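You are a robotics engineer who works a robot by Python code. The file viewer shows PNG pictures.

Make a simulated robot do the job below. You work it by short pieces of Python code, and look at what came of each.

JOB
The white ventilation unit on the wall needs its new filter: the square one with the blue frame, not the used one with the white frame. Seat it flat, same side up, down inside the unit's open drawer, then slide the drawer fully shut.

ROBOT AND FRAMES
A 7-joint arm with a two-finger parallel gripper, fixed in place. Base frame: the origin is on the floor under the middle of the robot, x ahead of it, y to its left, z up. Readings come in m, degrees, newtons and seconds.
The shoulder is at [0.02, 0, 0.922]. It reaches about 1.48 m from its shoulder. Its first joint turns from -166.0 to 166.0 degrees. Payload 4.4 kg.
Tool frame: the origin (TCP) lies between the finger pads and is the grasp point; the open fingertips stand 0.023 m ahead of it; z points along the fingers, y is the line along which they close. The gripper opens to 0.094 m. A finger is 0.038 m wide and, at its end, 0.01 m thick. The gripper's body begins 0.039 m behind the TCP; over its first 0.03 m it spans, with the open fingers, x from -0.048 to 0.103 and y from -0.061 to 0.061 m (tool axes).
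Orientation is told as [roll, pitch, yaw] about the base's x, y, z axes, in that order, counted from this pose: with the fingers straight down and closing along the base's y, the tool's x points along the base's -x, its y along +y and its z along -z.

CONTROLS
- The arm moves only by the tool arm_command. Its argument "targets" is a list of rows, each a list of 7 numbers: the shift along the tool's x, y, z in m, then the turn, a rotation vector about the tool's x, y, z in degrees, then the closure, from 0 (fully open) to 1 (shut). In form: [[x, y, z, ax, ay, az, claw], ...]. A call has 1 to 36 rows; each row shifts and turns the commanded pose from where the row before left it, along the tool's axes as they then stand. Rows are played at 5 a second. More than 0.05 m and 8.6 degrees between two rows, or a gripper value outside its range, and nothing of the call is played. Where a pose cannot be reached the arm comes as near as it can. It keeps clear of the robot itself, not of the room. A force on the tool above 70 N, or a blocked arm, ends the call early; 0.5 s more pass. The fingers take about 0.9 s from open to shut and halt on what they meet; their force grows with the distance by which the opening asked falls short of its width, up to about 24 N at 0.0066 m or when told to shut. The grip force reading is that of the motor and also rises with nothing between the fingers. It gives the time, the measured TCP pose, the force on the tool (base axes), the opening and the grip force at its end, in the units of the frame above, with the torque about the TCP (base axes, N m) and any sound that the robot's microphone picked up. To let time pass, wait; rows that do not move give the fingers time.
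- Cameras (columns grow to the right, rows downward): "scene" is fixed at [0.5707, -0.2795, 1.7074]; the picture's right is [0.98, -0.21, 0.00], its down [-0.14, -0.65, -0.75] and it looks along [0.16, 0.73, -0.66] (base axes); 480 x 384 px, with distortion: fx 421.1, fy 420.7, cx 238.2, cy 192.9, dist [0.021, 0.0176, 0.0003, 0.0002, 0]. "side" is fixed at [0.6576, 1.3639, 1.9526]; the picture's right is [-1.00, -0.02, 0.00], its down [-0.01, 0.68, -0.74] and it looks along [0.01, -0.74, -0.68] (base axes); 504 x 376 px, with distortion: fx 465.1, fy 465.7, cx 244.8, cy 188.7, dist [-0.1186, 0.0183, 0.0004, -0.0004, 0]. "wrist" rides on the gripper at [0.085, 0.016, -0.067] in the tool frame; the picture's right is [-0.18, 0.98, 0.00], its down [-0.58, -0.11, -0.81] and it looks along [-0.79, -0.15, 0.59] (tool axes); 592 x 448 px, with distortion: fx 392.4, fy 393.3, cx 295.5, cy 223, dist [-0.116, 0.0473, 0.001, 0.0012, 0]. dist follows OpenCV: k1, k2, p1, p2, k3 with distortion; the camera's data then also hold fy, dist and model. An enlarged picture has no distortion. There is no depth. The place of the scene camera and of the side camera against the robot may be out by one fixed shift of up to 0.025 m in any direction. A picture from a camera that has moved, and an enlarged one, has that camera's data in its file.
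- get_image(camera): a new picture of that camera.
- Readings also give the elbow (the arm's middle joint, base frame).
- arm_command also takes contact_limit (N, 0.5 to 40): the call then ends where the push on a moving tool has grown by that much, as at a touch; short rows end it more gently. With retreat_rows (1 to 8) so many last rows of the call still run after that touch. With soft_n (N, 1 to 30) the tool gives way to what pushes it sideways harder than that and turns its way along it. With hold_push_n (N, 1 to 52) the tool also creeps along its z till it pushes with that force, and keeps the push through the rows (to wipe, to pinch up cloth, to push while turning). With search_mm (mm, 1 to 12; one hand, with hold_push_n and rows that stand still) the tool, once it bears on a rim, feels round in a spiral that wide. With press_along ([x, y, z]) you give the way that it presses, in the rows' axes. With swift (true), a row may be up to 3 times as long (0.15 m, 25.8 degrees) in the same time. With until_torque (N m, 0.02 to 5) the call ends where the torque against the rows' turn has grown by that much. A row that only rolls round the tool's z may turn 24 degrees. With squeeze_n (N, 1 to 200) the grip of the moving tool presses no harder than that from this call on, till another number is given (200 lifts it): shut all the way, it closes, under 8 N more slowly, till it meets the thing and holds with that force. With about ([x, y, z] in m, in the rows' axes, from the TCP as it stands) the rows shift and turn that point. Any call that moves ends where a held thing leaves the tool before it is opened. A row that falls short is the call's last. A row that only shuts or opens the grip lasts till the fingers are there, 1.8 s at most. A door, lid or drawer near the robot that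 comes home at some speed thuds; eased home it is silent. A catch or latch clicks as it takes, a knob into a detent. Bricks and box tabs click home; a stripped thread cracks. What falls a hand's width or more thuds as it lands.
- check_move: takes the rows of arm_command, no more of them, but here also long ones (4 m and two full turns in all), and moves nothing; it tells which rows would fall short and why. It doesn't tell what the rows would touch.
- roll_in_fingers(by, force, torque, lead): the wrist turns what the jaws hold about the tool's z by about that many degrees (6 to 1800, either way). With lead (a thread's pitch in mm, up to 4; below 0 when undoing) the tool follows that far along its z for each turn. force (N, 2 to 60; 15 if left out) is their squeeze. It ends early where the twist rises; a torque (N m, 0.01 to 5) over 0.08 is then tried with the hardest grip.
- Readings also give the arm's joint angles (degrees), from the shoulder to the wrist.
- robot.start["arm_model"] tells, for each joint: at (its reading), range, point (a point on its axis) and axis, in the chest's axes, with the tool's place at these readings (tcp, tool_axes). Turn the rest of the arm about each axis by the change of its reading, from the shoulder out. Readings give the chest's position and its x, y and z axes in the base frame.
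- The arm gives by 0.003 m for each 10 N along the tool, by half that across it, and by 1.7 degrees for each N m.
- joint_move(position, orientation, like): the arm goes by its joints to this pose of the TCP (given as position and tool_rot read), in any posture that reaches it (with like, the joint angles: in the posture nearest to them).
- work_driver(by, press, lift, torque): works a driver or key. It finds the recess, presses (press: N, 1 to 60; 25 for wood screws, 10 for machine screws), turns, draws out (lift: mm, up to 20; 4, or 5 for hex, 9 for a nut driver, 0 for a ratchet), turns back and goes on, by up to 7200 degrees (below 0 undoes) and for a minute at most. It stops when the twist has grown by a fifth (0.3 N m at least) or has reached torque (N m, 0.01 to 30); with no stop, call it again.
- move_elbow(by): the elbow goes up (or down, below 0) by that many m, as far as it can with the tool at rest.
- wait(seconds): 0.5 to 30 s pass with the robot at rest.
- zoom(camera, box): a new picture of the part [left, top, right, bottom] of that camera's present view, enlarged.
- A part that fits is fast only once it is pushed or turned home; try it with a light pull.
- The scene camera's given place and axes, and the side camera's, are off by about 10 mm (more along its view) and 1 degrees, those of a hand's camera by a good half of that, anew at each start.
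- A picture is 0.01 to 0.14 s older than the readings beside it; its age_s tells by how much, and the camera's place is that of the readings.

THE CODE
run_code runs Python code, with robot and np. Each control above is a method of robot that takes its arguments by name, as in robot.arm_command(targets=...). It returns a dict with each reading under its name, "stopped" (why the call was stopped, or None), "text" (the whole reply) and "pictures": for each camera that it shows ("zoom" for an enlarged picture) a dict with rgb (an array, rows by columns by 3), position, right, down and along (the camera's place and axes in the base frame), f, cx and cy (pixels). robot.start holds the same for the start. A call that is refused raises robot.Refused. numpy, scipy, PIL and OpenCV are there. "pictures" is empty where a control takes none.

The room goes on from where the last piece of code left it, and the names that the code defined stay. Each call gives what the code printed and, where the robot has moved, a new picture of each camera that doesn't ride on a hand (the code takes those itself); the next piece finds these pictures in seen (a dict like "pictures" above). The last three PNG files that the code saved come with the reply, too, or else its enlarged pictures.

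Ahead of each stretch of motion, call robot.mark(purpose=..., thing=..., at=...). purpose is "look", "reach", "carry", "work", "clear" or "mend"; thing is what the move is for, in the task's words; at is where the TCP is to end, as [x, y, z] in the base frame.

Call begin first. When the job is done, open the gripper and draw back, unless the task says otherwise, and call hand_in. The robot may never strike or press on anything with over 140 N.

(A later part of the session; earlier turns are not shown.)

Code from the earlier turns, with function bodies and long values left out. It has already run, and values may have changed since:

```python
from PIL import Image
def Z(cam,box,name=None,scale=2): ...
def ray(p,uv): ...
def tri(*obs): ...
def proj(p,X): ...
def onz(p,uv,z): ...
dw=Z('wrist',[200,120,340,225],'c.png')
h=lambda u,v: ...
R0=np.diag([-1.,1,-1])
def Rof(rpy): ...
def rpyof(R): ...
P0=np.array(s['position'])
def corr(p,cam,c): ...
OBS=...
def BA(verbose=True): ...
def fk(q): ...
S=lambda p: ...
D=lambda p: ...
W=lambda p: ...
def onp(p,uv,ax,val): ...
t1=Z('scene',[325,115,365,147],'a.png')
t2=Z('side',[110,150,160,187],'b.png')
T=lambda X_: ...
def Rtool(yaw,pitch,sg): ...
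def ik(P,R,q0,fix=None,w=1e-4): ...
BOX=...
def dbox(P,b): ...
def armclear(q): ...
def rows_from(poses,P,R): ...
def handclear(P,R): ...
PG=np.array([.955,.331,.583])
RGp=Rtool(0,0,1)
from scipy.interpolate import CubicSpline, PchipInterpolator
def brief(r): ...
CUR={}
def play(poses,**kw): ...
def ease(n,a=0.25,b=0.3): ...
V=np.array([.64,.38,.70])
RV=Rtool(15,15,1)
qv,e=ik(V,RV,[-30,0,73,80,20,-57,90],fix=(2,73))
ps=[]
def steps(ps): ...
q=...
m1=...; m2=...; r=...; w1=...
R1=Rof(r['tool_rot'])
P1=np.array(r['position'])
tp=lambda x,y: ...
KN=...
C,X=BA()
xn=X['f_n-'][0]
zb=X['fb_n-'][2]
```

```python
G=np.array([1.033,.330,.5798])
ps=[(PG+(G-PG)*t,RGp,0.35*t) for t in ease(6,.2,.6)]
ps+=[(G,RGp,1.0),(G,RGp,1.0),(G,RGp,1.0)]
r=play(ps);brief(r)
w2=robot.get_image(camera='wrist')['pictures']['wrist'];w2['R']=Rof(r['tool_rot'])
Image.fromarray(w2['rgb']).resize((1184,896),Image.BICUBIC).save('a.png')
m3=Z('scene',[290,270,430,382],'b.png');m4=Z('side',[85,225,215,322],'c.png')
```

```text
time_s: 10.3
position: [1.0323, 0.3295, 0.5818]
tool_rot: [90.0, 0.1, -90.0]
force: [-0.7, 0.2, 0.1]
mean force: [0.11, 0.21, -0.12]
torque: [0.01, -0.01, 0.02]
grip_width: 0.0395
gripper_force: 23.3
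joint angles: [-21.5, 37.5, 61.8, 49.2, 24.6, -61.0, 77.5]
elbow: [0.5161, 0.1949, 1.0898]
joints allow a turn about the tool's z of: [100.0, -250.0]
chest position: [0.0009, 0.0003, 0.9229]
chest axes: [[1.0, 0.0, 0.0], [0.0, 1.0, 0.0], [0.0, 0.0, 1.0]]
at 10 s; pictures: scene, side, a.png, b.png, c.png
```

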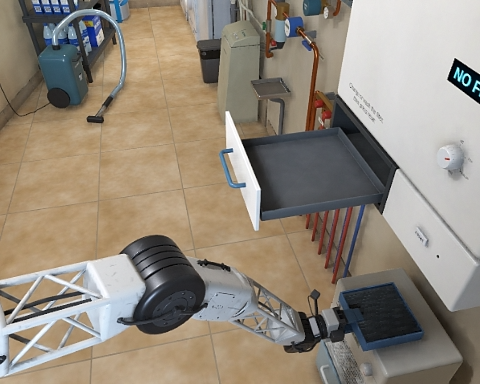

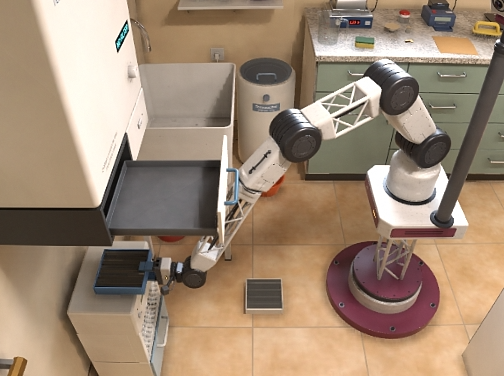

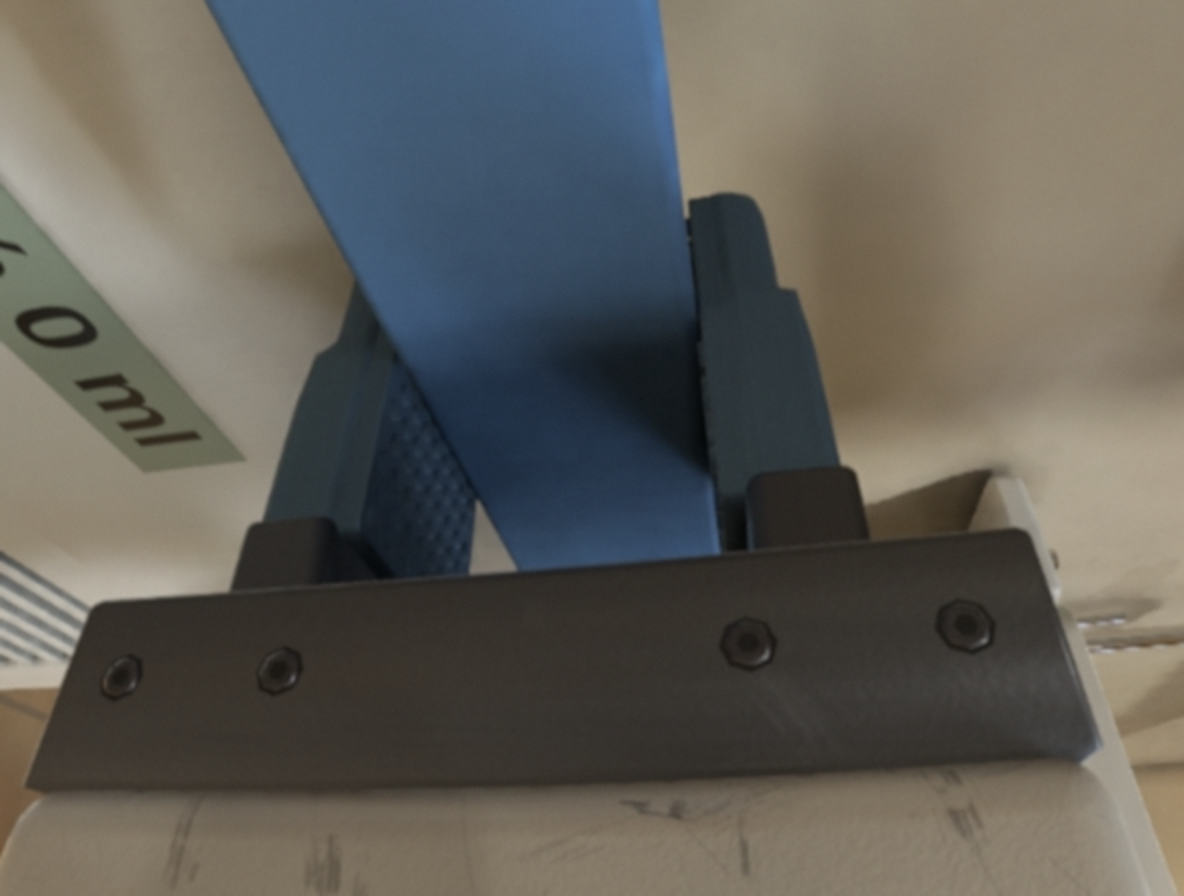

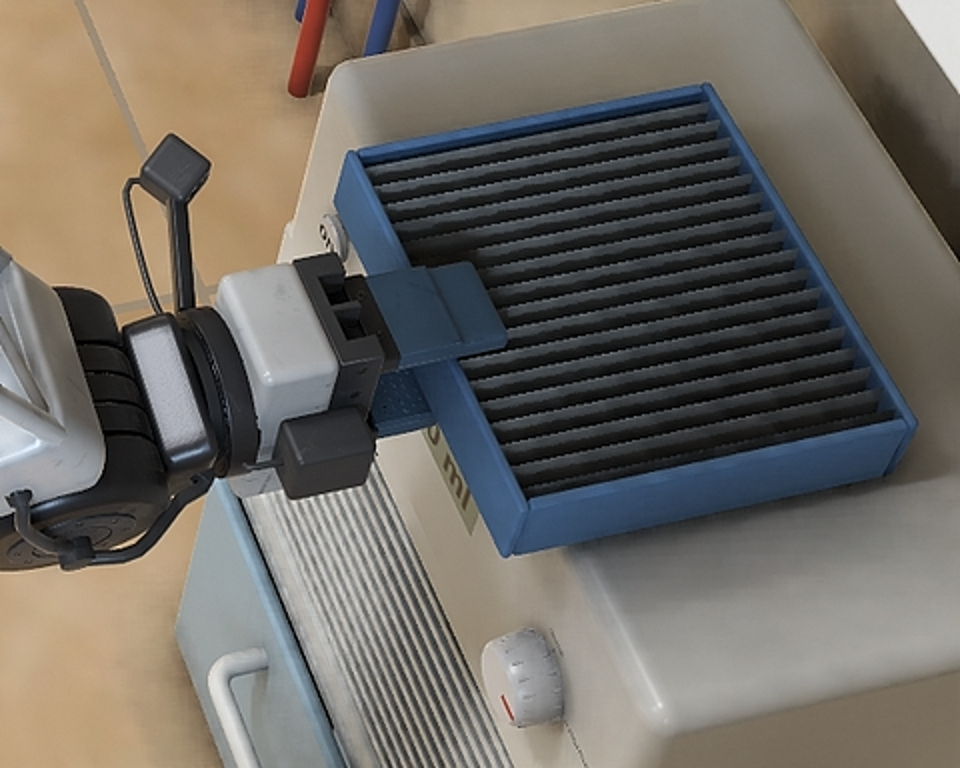

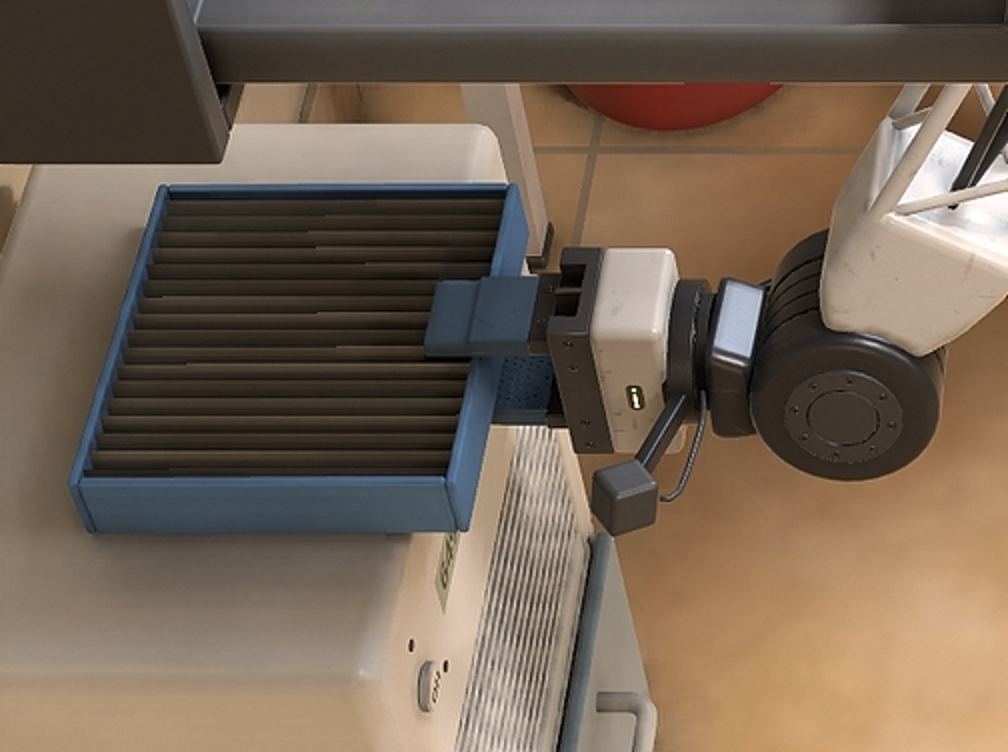

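```python
BOX['sink']=([.72,-.8,.5],[1.35,-.17,.87]);BOX['unit']=([.995,.045,1.055],[1.4,.61,1.9])
FP=np.array([[x,y,z] for x in np.linspace(-.089,.089,9) for y in(-.02,.02) for z in np.linspace(-.002,.177,9)])
def filtclear(P,R):
    L=P+FP@R.T
    return min((round(dbox(L,b),3),n) for n,b in BOX.items())
def spline(WP,n,a=.15,b=.2):
    WP=np.array(WP,float)
    d=np.sqrt((np.diff(WP[:,:3],axis=0)**2).sum(1)+(0.003*np.diff(WP[:,3:5],axis=0))**2@np.ones(2))
    u=np.r_[0,np.cumsum(d)]/d.sum()
    return PchipInterpolator(u,WP)(ease(n,a,b))
WP=[[*G,0,0],[1.022,.324,.63,1,0],[.93,.22,.76,30,0],[.85,.11,.92,65,1],[.835,.075,1.08,86,5],[.85,.13,1.20,90,11],[.865,.27,1.215,90,17],[.870,.400,1.18,90,21]]
A=spline(WP,34)
ps=[(a[:3],Rtool(a[3],a[4],1),1) for a in A]
q=np.array(r['joint angles'])
for (P,R,c),a in zip(ps,A):
    q,e=ik(P,R,q);print(a.round(3),q.round(0),[(float(x),y) for x,y in(armclear(q),handclear(P,R),filtclear(P,R))])
print(steps(ps),robot.check_move(targets=rows_from(ps,CUR['P'],CUR['R']))['text'])
a=onz(S(t1),h(334,298),1.0948);print(a,onp(S(t1),h(303,480),1,a[1]))
a=onz(D(t2),h(308,230),1.0948);print(a,onp(D(t2),h(342,352),1,a[1]))
```

```text
[1.032 0.33  0.584 0.008 0.   ] [-22.  37.  62.  50.  25. -61.  77.] [(0.137, 'dehum'), (0.005, 'dehum'), (0.003, 'dehum')]
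[1.03  0.329 0.596 0.114 0.   ] [-22.  36.  62.  50.  25. -61.  77.] [(0.136, 'panel'), (0.007, 'dehum'), (0.015, 'dehum')]
[1.026 0.327 0.614 0.504 0.   ] [-21.  34.  62.  52.  24. -60.  77.] [(0.129, 'panel'), (0.01, 'dehum'), (0.033, 'dehum')]
[1.019 0.322 0.637 1.338 0.   ] [-21.  31.  63.  54.  23. -60.  78.] [(0.125, 'panel'), (0.023, 'dehum'), (0.056, 'dehum')]
[1.007 0.311 0.661 3.959 0.   ] [-20.  28.  63.  57.  19. -60.  80.] [(0.127, 'panel'), (0.048, 'dehum'), (0.08, 'dehum')]
[0.99  0.293 0.685 8.907 0.   ] [-18.  24.  63.  63.  11. -60.  84.] [(0.137, 'panel'), (0.077, 'dehum'), (0.104, 'dehum')]
[ 0.971  0.271  0.708 15.164  0.   ] [-16.  22.  61.  68.   1. -61.  90.] [(0.155, 'panel'), (0.105, 'dehum'), (0.127, 'dehum')]
[ 0.952  0.248  0.73  21.9    0.   ] [-13.  19.  59.  73. -10. -63.  95.] [(0.18, 'panel'), (0.134, 'dehum'), (0.149, 'dehum')]
[ 0.935  0.226  0.753 28.288  0.   ] [-11.  17.  58.  77. -20. -64.  99.] [(0.205, 'panel'), (0.162, 'dehum'), (0.172, 'dehum')]
[ 0.919  0.206  0.778 33.98   0.016] [ -8.  15.  57.  80. -29. -65. 103.] [(0.229, 'panel'), (0.191, 'dehum'), (0.196, 'dehum')]
[ 0.903  0.186  0.802 39.857  0.093] [ -6.  13.  55.  83. -38. -67. 107.] [(0.239, 'sink'), (0.173, 'sink'), (0.221, 'dehum')]
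[ 0.888  0.166  0.828 45.851  0.227] [ -3.  11.  54.  85. -47. -69. 111.] [(0.207, 'sink'), (0.139, 'sink'), (0.208, 'unit')]
[ 0.873  0.146  0.853 51.816  0.41 ] [ -1.  10.  53.  86. -56. -71. 115.] [(0.177, 'sink'), (0.109, 'sink'), (0.182, 'unit')]
[ 0.861  0.128  0.88  57.61   0.635] [  2.   8.  53.  87. -64. -73. 119.] [(0.15, 'sink'), (0.083, 'sink'), (0.156, 'unit')]
[ 0.852  0.114  0.909 63.086  0.896] [  3.   7.  52.  86. -71. -76. 123.] [(0.133, 'sink'), (0.062, 'sink'), (0.128, 'unit')]
[ 0.847  0.103  0.94  68.342  1.254] [  5.   5.  51.  86. -77. -79. 127.] [(0.131, 'sink'), (0.051, 'sink'), (0.099, 'unit')]
[ 0.842  0.093  0.974 73.884  1.918] [  6.   4.  50.  85. -83. -82. 131.] [(0.144, 'sink'), (0.066, 'sink'), (0.069, 'unit')]
[ 0.838  0.084  1.01  79.139  2.832] [  7.   4.  48.  84. -89. -85. 135.] [(0.169, 'sink'), (0.099, 'sink'), (0.049, 'unit')]
[ 0.836  0.077  1.047 83.438  3.913] [  7.   3.  47.  82. -93. -88. 138.] [(0.187, 'unit'), (0.117, 'unit'), (0.05, 'unit')]
[ 0.835  0.075  1.082 86.118  5.079] [  7.   2.  46.  81. -96. -89. 141.] [(0.184, 'unit'), (0.115, 'unit'), (0.052, 'panel')]
[ 0.837  0.082  1.123 87.814  6.569] [  7.   0.  45.  80. -98. -90. 144.] [(0.176, 'unit'), (0.11, 'unit'), (0.047, 'panel')]
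[ 0.842  0.099  1.165 89.166  8.401] [  5.  -0.  44.  78. -99. -89. 148.] [(0.163, 'unit'), (0.103, 'unit'), (0.035, 'panel')]
[ 0.848  0.121  1.194 89.921 10.278] [   4.   -1.   43.   77. -101.  -88.  151.] [(0.15, 'unit'), (0.097, 'unit'), (0.029, 'panel')]
[ 0.853  0.146  1.204 90.    11.994] [   2.   -1.   42.   76. -102.  -86.  153.] [(0.143, 'unit'), (0.089, 'unit'), (0.032, 'panel')]
[ 0.857  0.182  1.21  90.    13.713] [  -1.   -1.   42.   75. -102.  -83.  155.] [(0.138, 'unit'), (0.079, 'knob'), (0.036, 'panel')]
[ 0.862  0.225  1.213 90.    15.369] [  -4.   -0.   41.   74. -102.  -80.  156.] [(0.123, 'knob'), (0.068, 'knob'), (0.041, 'panel')]
[ 0.865  0.266  1.215 90.    16.857] [  -7.    0.   41.   74. -103.  -77.  158.] [(0.114, 'knob'), (0.055, 'knob'), (0.041, 'unit')]
[ 0.867  0.302  1.212 90.    18.105] [  -9.    1.   41.   72. -103.  -75.  159.] [(0.11, 'knob'), (0.053, 'tray'), (0.039, 'unit')]
[ 0.868  0.332  1.206 90.    19.085] [ -11.    2.   41.   72. -104.  -73.  160.] [(0.108, 'knob'), (0.044, 'tray'), (0.032, 'tray')]
[ 0.869  0.357  1.198 90.    19.828] [ -13.    2.   41.   71. -104.  -71.  160.] [(0.108, 'knob'), (0.036, 'tray'), (0.022, 'tray')]
[ 0.87   0.376  1.191 90.    20.365] [ -14.    3.   41.   71. -104.  -70.  160.] [(0.111, 'knob'), (0.028, 'tray'), (0.013, 'tray')]
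[ 0.87   0.389  1.185 90.    20.726] [ -15.    3.   41.   71. -104.  -69.  160.] [(0.115, 'knob'), (0.023, 'tray'), (0.007, 'tray')]
[ 0.87   0.397  1.181 90.    20.933] [ -15.    4.   41.   70. -104.  -68.  160.] [(0.119, 'knob'), (0.019, 'tray'), (0.002, 'tray')]
[ 0.87  0.4   1.18 90.   21.  ] [ -15.    4.   41.   70. -104.  -68.  160.] [(0.12, 'knob'), (0.018, 'tray'), (0.001, 'tray')]
(np.float64(0.045336891896820414), np.float64(6.735958386519434)) every row is in reach
[1.0147 0.5854 1.0948] [1.0149 0.5854 1.0712]
[1.0165 0.3269 1.0948] [1.0158 0.3269 1.0716]
at 10 s; pictures: scene, side
```

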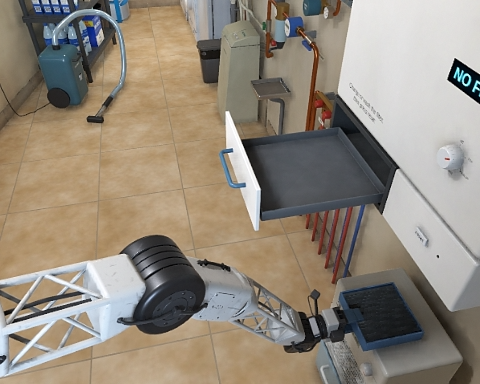

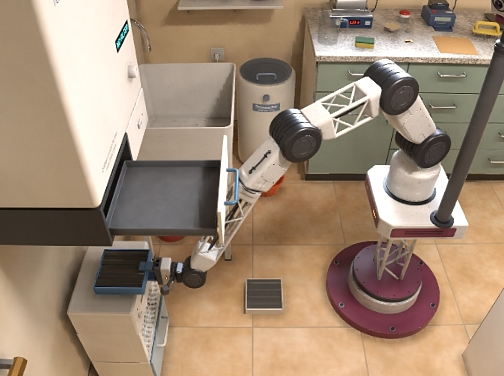

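```python
WP=[[*G,0,0],[1.02,.324,.63,1,0],[.93,.22,.76,27,0],[.84,.11,.92,58,1],[.83,.07,1.08,82,3],[.855,.125,1.205,89,9],[.866,.27,1.215,90,17],[.870,.400,1.18,90,21]]
A=spline(WP,34)
ps=[(a[:3],Rtool(a[3],a[4],1),1) for a in A]
q=np.array(r['joint angles'])
for (P,R,c),a in list(zip(ps,A)):
    q,e=ik(P,R,q)
    if P[2]>.88: print(a.round(3),[(float(x),y) for x,y in(armclear(q),handclear(P,R),filtclear(P,R))])
for j3 in(30,45,60,75):
    print([ik(np.array(P),Rtool(90,pt,1),q,fix=(2,j3))[0].round(0) for P,pt in(([.87,.41,1.153],21),([.87,.42,1.135],42))])
print(steps(ps),robot.check_move(targets=rows_from(ps+[(np.array([.87,.41,1.153]),Rtool(90,21,1),1),(np.array([.87,.42,1.135]),Rtool(90,44,1),1)],CUR['P'],CUR['R']))['text'])
```

```text
[ 0.848  0.125  0.887 52.224  0.728] [(0.157, 'sink'), (0.087, 'sink'), (0.149, 'unit')]
[ 0.84   0.111  0.917 57.433  0.973] [(0.141, 'sink'), (0.066, 'sink'), (0.121, 'unit')]
[ 0.837  0.099  0.948 62.963  1.24 ] [(0.139, 'sink'), (0.055, 'sink'), (0.09, 'unit')]
[ 0.834  0.088  0.983 68.933  1.572] [(0.15, 'sink'), (0.071, 'sink'), (0.059, 'unit')]
[ 0.832  0.078  1.018 74.664  1.993] [(0.173, 'sink'), (0.103, 'sink'), (0.038, 'unit')]
[ 0.83   0.072  1.054 79.472  2.527] [(0.2, 'unit'), (0.128, 'unit'), (0.045, 'unit')]
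[ 0.83   0.07   1.09  82.746  3.224] [(0.196, 'unit'), (0.125, 'unit'), (0.054, 'unit')]
[ 0.836  0.079  1.132 85.325  4.536] [(0.183, 'unit'), (0.115, 'unit'), (0.05, 'panel')]
[ 0.845  0.096  1.174 87.427  6.351] [(0.164, 'unit'), (0.102, 'unit'), (0.041, 'panel')]
[ 0.853  0.117  1.201 88.764  8.326] [(0.148, 'unit'), (0.093, 'unit'), (0.038, 'panel')]
[ 0.858  0.142  1.208 89.285 10.306] [(0.139, 'unit'), (0.087, 'unit'), (0.039, 'panel')]
[ 0.861  0.179  1.212 89.648 12.595] [(0.135, 'unit'), (0.076, 'knob'), (0.041, 'panel')]
[ 0.864  0.223  1.214 89.895 14.879] [(0.122, 'knob'), (0.066, 'knob'), (0.042, 'unit')]
[ 0.866  0.265  1.215 89.998 16.785] [(0.113, 'knob'), (0.054, 'knob'), (0.04, 'unit')]
[ 0.867  0.301  1.212 90.    18.169] [(0.109, 'knob'), (0.053, 'knob'), (0.039, 'unit')]
[ 0.868  0.331  1.206 90.    19.215] [(0.108, 'knob'), (0.043, 'tray'), (0.032, 'tray')]
[ 0.869  0.356  1.198 90.    19.964] [(0.108, 'knob'), (0.035, 'tray'), (0.021, 'tray')]
[ 0.87   0.375  1.19  90.    20.468] [(0.111, 'knob'), (0.028, 'tray'), (0.013, 'tray')]
[ 0.87   0.389  1.185 90.    20.781] [(0.115, 'knob'), (0.023, 'tray'), (0.006, 'tray')]
[ 0.87   0.397  1.181 90.    20.948] [(0.119, 'knob'), (0.019, 'tray'), (0.002, 'tray')]
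[ 0.87  0.4   1.18 90.   21.  ] [(0.12, 'knob'), (0.018, 'tray'), (0.001, 'tray')]
[array([ -16.,   10.,   30.,   79., -102.,  -66.,  156.]), array([ -19.,   10.,   30.,   76., -125.,  -59.,  171.])]
[array([ -16.,    3.,   45.,   68., -103.,  -67.,  159.]), array([ -19.,    3.,   45.,   65., -125.,  -61.,  172.])]
[array([ -16.,   -4.,   60.,   56., -105.,  -68.,  164.]), array([ -18.,   -4.,   60.,   54., -125.,  -63.,  172.])]
[array([ -16.,   -9.,   75.,   41., -107.,  -69.,  169.]), array([ -18.,  -10.,   75.,   41., -125.,  -65.,  172.])]
(np.float64(0.04582060646098192), np.float64(6.199691543658959)) every row is in reach
at 10 s; pictures: scene, side
```

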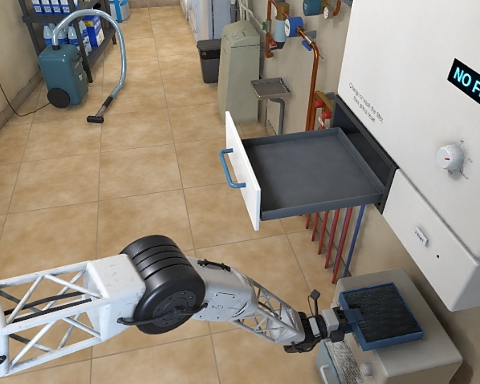

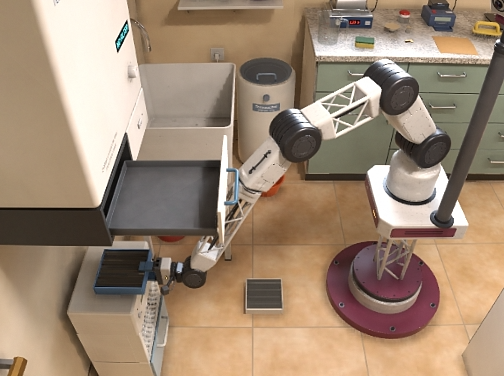

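```python
robot.mark(purpose='carry',thing='new filter with the blue frame',at=[.870,.412,1.153])
r=play(ps);brief(r)
w3=robot.get_image(camera='wrist')['pictures']['wrist'];w3['R']=Rof(r['tool_rot'])
Image.fromarray(w3['rgb']).resize((1184,896),Image.BICUBIC).save('a.png')
n1=Z('scene',[205,85,405,245],'b.png');n2=Z('side',[90,110,255,245],'c.png')
```

```text
time_s: 17.6
position: [0.8695, 0.4015, 1.1804]
tool_rot: [69.1, 0.1, 0.1]
force: [-0.3, 0.4, -1.2]
torque: [-0.05, -0.01, -0.04]
grip_width: 0.0395
gripper_force: 24.1
joint angles: [-15.5, 2.6, 43.8, 68.1, -103.8, -68.0, 161.0]
elbow: [0.3037, 0.0796, 1.4624]
joints allow a turn about the tool's z of: [10.0, -350.0]
chest position: [0.0009, 0.0003, 0.9229]
chest axes: [[1.0, 0.0, 0.0], [0.0, 1.0, 0.0], [0.0, 0.0, 1.0]]
at 18 s; pictures: scene, side, a.png, b.png, c.png
```

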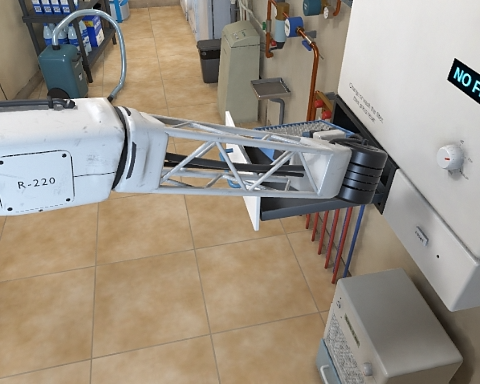

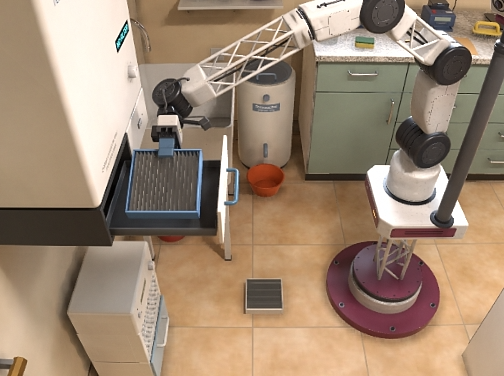

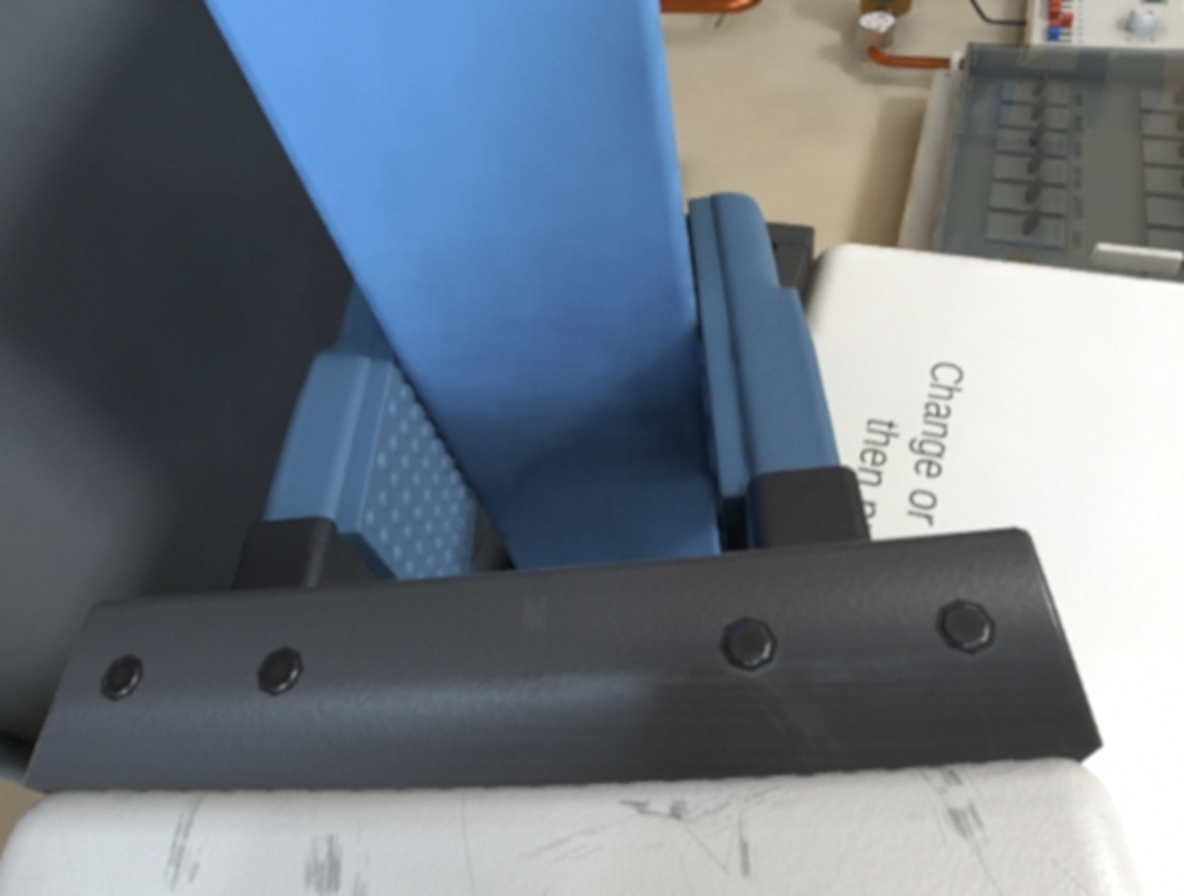

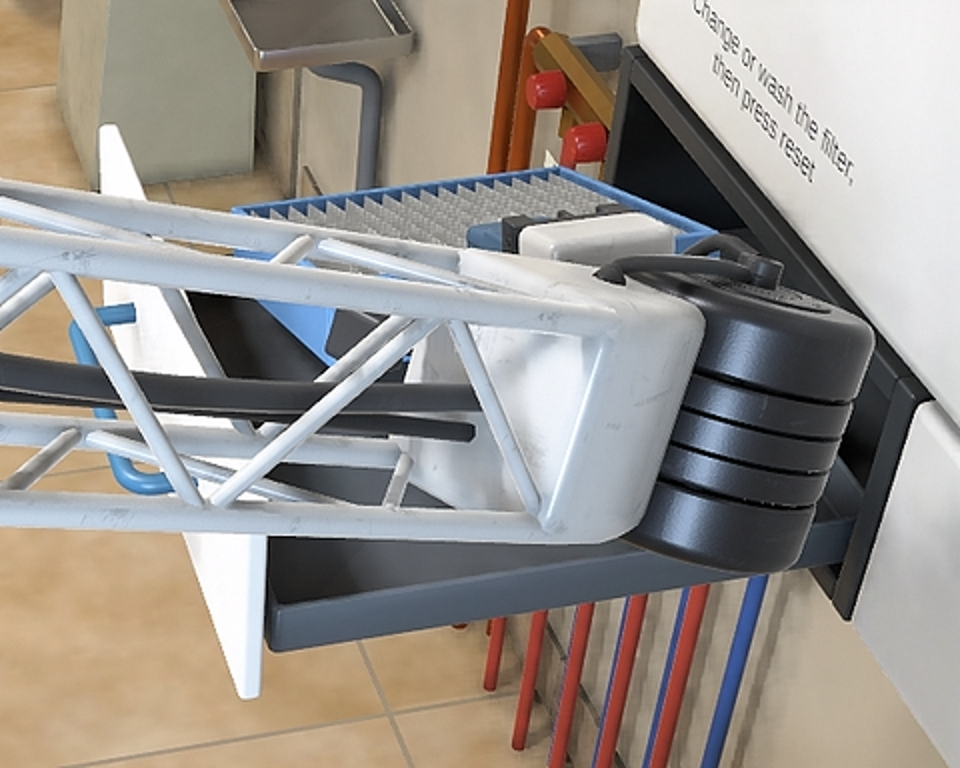

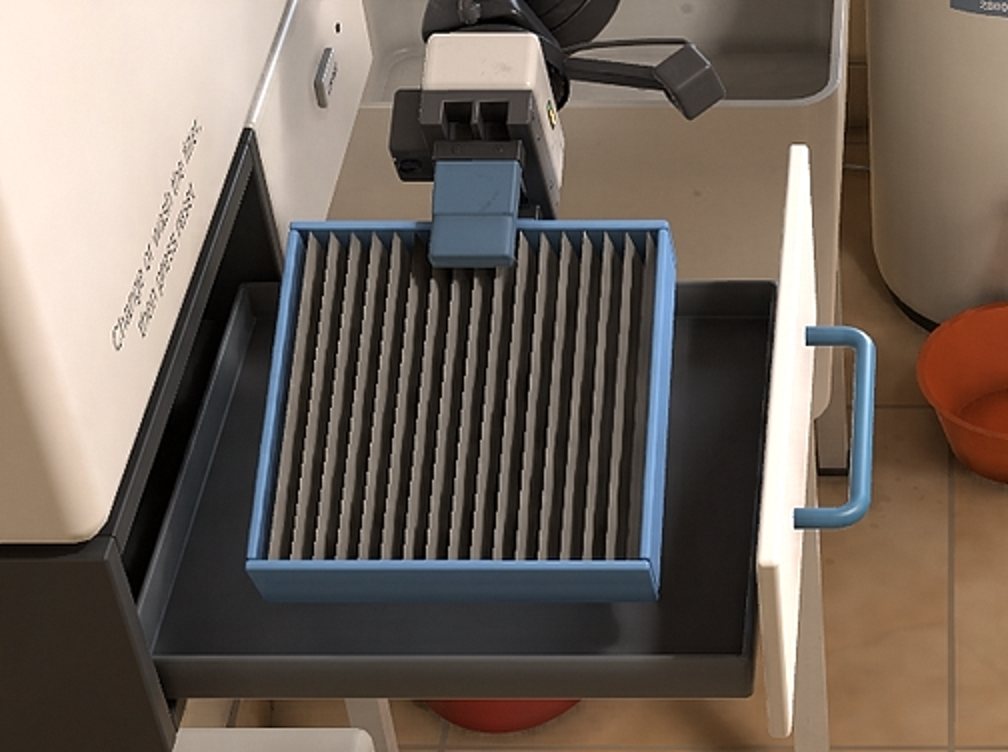

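```python
Rn=Rof(r['tool_rot']);Pn=np.array(r['position'])
a1=tri((S(n1),h(560,167)),(D(n2),h(247,562)));a2=tri((S(n1),h(234,209)),(D(n2),h(654,562)))
print(a1,a2,Pn+Rn@[-.088,.02,.176],Pn+Rn@[.088,.02,.176])
low=(a1[0]+a2[0])/2-Rn[:,1]*0.0395;print('far lower edge',low)
if abs(low[2]-1.098)<0.005 and abs(low[1]-0.559)<0.005:
    Pa=CUR['P'].copy();Ra=CUR['R'].copy()
    dy=0.567-low[1];dz=1.0705-low[2]
    ps=[(Pa+[0,dy*min(1,t*1.5),dz*t],Ra,1) for t in ease(8,.1,.4)]
    r=play(ps,contact_limit=2.0);brief(r);print(r['stopped'],CUR['P'])
    n3=Z('scene',[205,85,405,245],'b.png');n4=Z('side',[90,110,255,245],'c.png')
```

```text
(array([0.957 , 0.5706, 1.1351]), [0.0013, 0.0013]) (array([0.7789, 0.5685, 1.1347]), [0.0012, 0.0012]) [0.9571 0.5732 1.1361] [0.7811 0.5729 1.1365]
far lower edge [0.8679 0.5554 1.098 ]
time_s: 20.1
position: [0.8707, 0.4108, 1.154]
tool_rot: [69.6, 0.1, 0.1]
force: [0.3, -1.1, 0.6]
torque: [0.19, 0.04, -0.02]
grip_width: 0.0395
gripper_force: 24.0
joint angles: [-16.1, 3.5, 44.5, 68.5, -102.4, -67.2, 159.0]
elbow: [0.3128, 0.083, 1.4514]
joints allow a turn about the tool's z of: [10.0, -350.0]
chest position: [0.0009, 0.0003, 0.9229]
chest axes: [[1.0, 0.0, 0.0], [0.0, 1.0, 0.0], [0.0, 0.0, 1.0]]
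stopped in row 8: the force on the tool changed by as much as was asked; the commanded pose now lies on the row's line, as far along as the tool got
stopped in row 8: the force on the tool changed by as much as was asked; the commanded pose now lies on the row's line, as far along as the tool got [0.8707 0.4108 1.154 ]
at 20 s; pictures: scene, side, b.png, c.png
```

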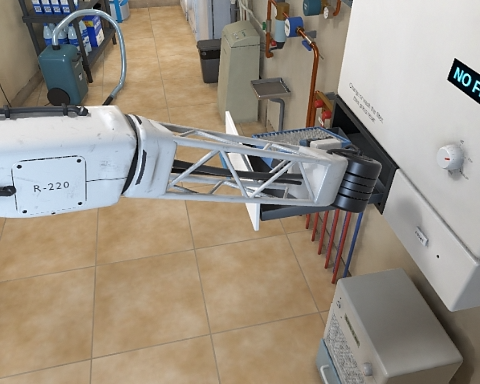

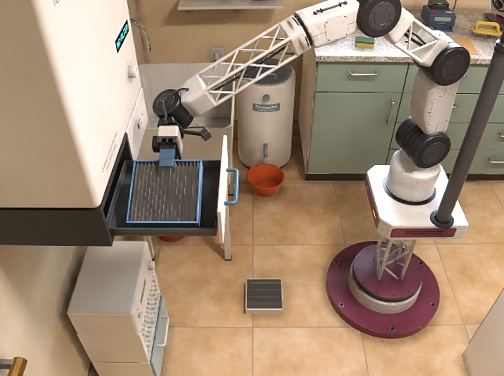

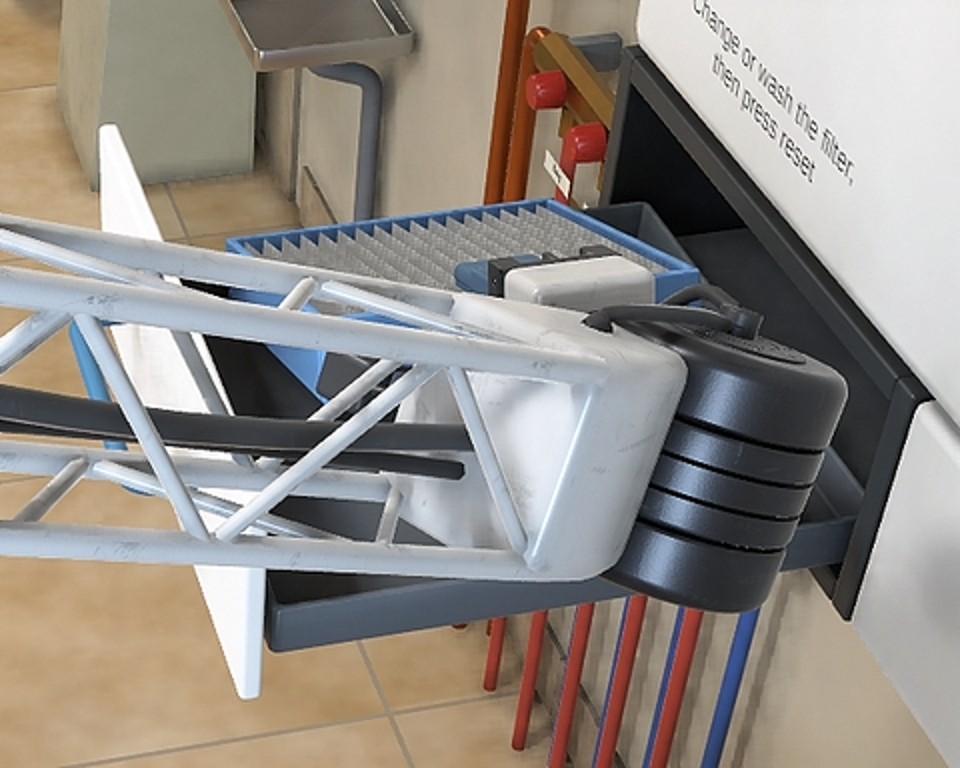

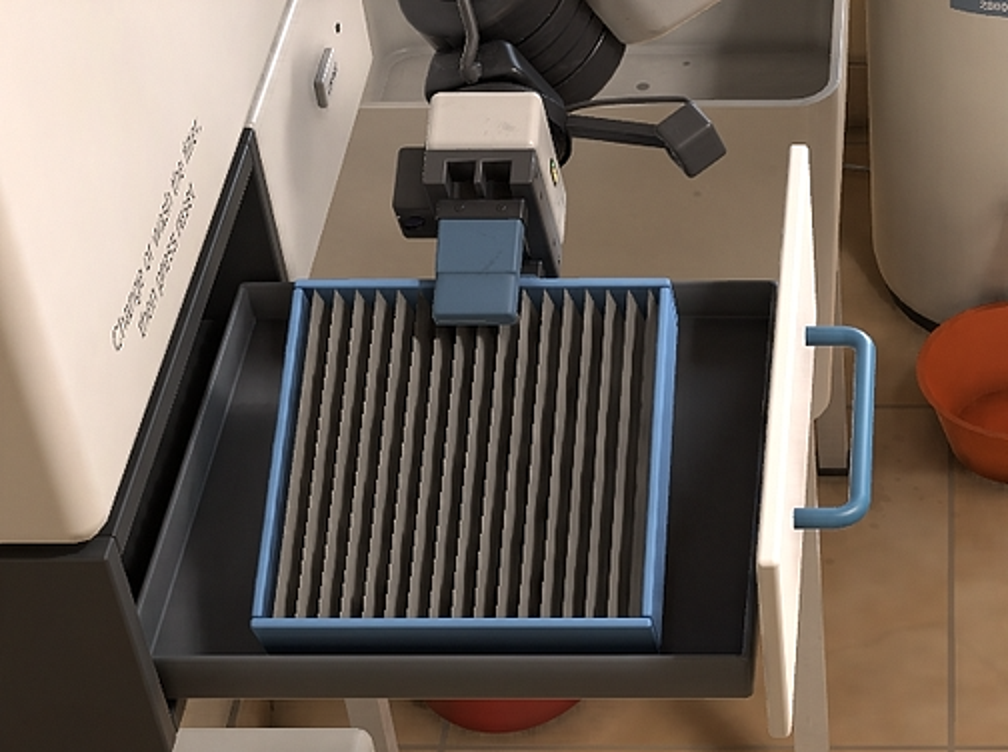

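```python
CUR['R']=Ra.copy();CUR['P']=np.array([Pa[0],Pa[1]+dy,1.154])
FL=1.0725;L=0.176
E0=CUR['P']+Ra@[0,-.02,-.002];ph0=np.arcsin((E0[2]-FL)/L);yF=E0[1]+L*np.cos(ph0)
TH=37
hE=0.003+0.010*np.cos(np.radians(TH))+0.025*np.sin(np.radians(TH))
ps=[(CUR['P'].copy(),Ra,1-0.050/0.094)]
E1=CUR['P']+Ra@[0,-.025,-.002]
for t in ease(8,.25,.25):
    wv=0.050+0.030*t;R=Rtool(90,21+(TH-21)*t,1)
    hh=(E1[2]-FL)+(hE-(E1[2]-FL))*t
    E=np.array([E0[0],yF-np.sqrt(L*L-hh*hh),FL+hh])
    ps.append((E-R@[0,-wv/2,-.002],R,1-wv/0.094))
Pe,Re,ce=ps[-1]
for t in ease(6,.2,.3): ps.append((Pe+[0,-0.032*t,0],Re,ce))
for P,R,c in ps:
    wv=(1-c)*.094;print(P,round(wv,3),'tip',P+R@[0,-wv/2-.01,.023],'carr',P+R@[0,-wv/2-.014,-.026],'rail',P+R@[0,-.053,-.039])
ck=robot.check_move(targets=rows_from(ps,CUR['P'],CUR['R']))['text'];print(ck,steps(ps))
if ck.startswith('every'):
    robot.mark(purpose='carry',thing='new filter with the blue frame',at=ps[-1][0].round(3).tolist())
    r=play(ps,contact_limit=10);brief(r)
    w4=robot.get_image(camera='wrist')['pictures']['wrist'];w4['R']=Rof(r['tool_rot'])
    Image.fromarray(w4['rgb']).resize((1184,896),Image.BICUBIC).save('a.png')
    n3=Z('scene',[205,85,405,245],'b.png');n4=Z('side',[90,110,255,245],'c.png')
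```

```text
[0.87   0.4116 1.154 ] 0.05 tip [0.87   0.4205 1.1131] carr [0.87   0.3733 1.1269] rail [0.87   0.3562 1.1185]
[0.87   0.4116 1.1531] 0.051 tip [0.87   0.4199 1.1115] carr [0.87   0.3728 1.1259] rail [0.87   0.3558 1.1182]
[0.87   0.4118 1.1503] 0.055 tip [0.87   0.4178 1.1067] carr [0.87   0.3714 1.1227] rail [0.87   0.3548 1.1174]
[0.87   0.4124 1.1464] 0.06 tip [0.87   0.4153 1.1004] carr [0.87   0.3696 1.1185] rail [0.87   0.3539 1.1162]
[0.87   0.4134 1.1424] 0.065 tip [0.87   0.4129 1.0941] carr [0.87   0.3681 1.1143] rail [0.87   0.3536 1.115 ]
[0.87   0.4147 1.1382] 0.07 tip [0.87   0.4106 1.0878] carr [0.87   0.3668 1.1102] rail [0.87   0.3536 1.1136]
[0.87   0.4163 1.1338] 0.075 tip [0.87   0.4085 1.0816] carr [0.87   0.3658 1.106 ] rail [0.87   0.3542 1.1121]
[0.87   0.4177 1.1304] 0.079 tip [0.87  0.407 1.077] carr [0.87   0.3652 1.1028] rail [0.87   0.3549 1.1108]
[0.87   0.4183 1.1293] 0.08 tip [0.87   0.4065 1.0755] carr [0.87   0.365  1.1018] rail [0.87   0.3552 1.1104]
[0.87   0.4153 1.1293] 0.08 tip [0.87   0.4036 1.0755] carr [0.87   0.3621 1.1018] rail [0.87   0.3523 1.1104]
[0.87   0.4083 1.1293] 0.08 tip [0.87   0.3965 1.0755] carr [0.87   0.355  1.1018] rail [0.87   0.3452 1.1104]
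[0.87   0.4012 1.1293] 0.08 tip [0.87   0.3895 1.0755] carr [0.87   0.3479 1.1018] rail [0.87   0.3381 1.1104]
[0.87   0.3941 1.1293] 0.08 tip [0.87   0.3824 1.0755] carr [0.87   0.3409 1.1018] rail [0.87   0.3311 1.1104]
[0.87   0.3882 1.1293] 0.08 tip [0.87   0.3765 1.0755] carr [0.87   0.335  1.1018] rail [0.87   0.3252 1.1104]
[0.87   0.3863 1.1293] 0.08 tip [0.87   0.3745 1.0755] carr [0.87   0.333  1.1018] rail [0.87   0.3232 1.1104]
every row is in reach (np.float64(0.0070674846625767285), np.float64(2.6666666666666727))
time_s: 23.9
position: [0.8703, 0.3862, 1.1282]
tool_rot: [53.2, -0.2, 0.2]
force: [-0.5, 0.0, -0.3]
torque: [0.02, 0.0, 0.0]
grip_width: 0.0783
gripper_force: 0.1
joint angles: [-16.0, 4.5, 40.9, 70.4, -119.9, -62.6, 166.8]
elbow: [0.3098, 0.0831, 1.4608]
joints allow a turn about the tool's z of: [0.0, -350.0]
chest position: [0.0009, 0.0003, 0.9229]
chest axes: [[1.0, 0.0, 0.0], [0.0, 1.0, 0.0], [0.0, 0.0, 1.0]]
at 24 s; pictures: scene, side, a.png, b.png, c.png
```

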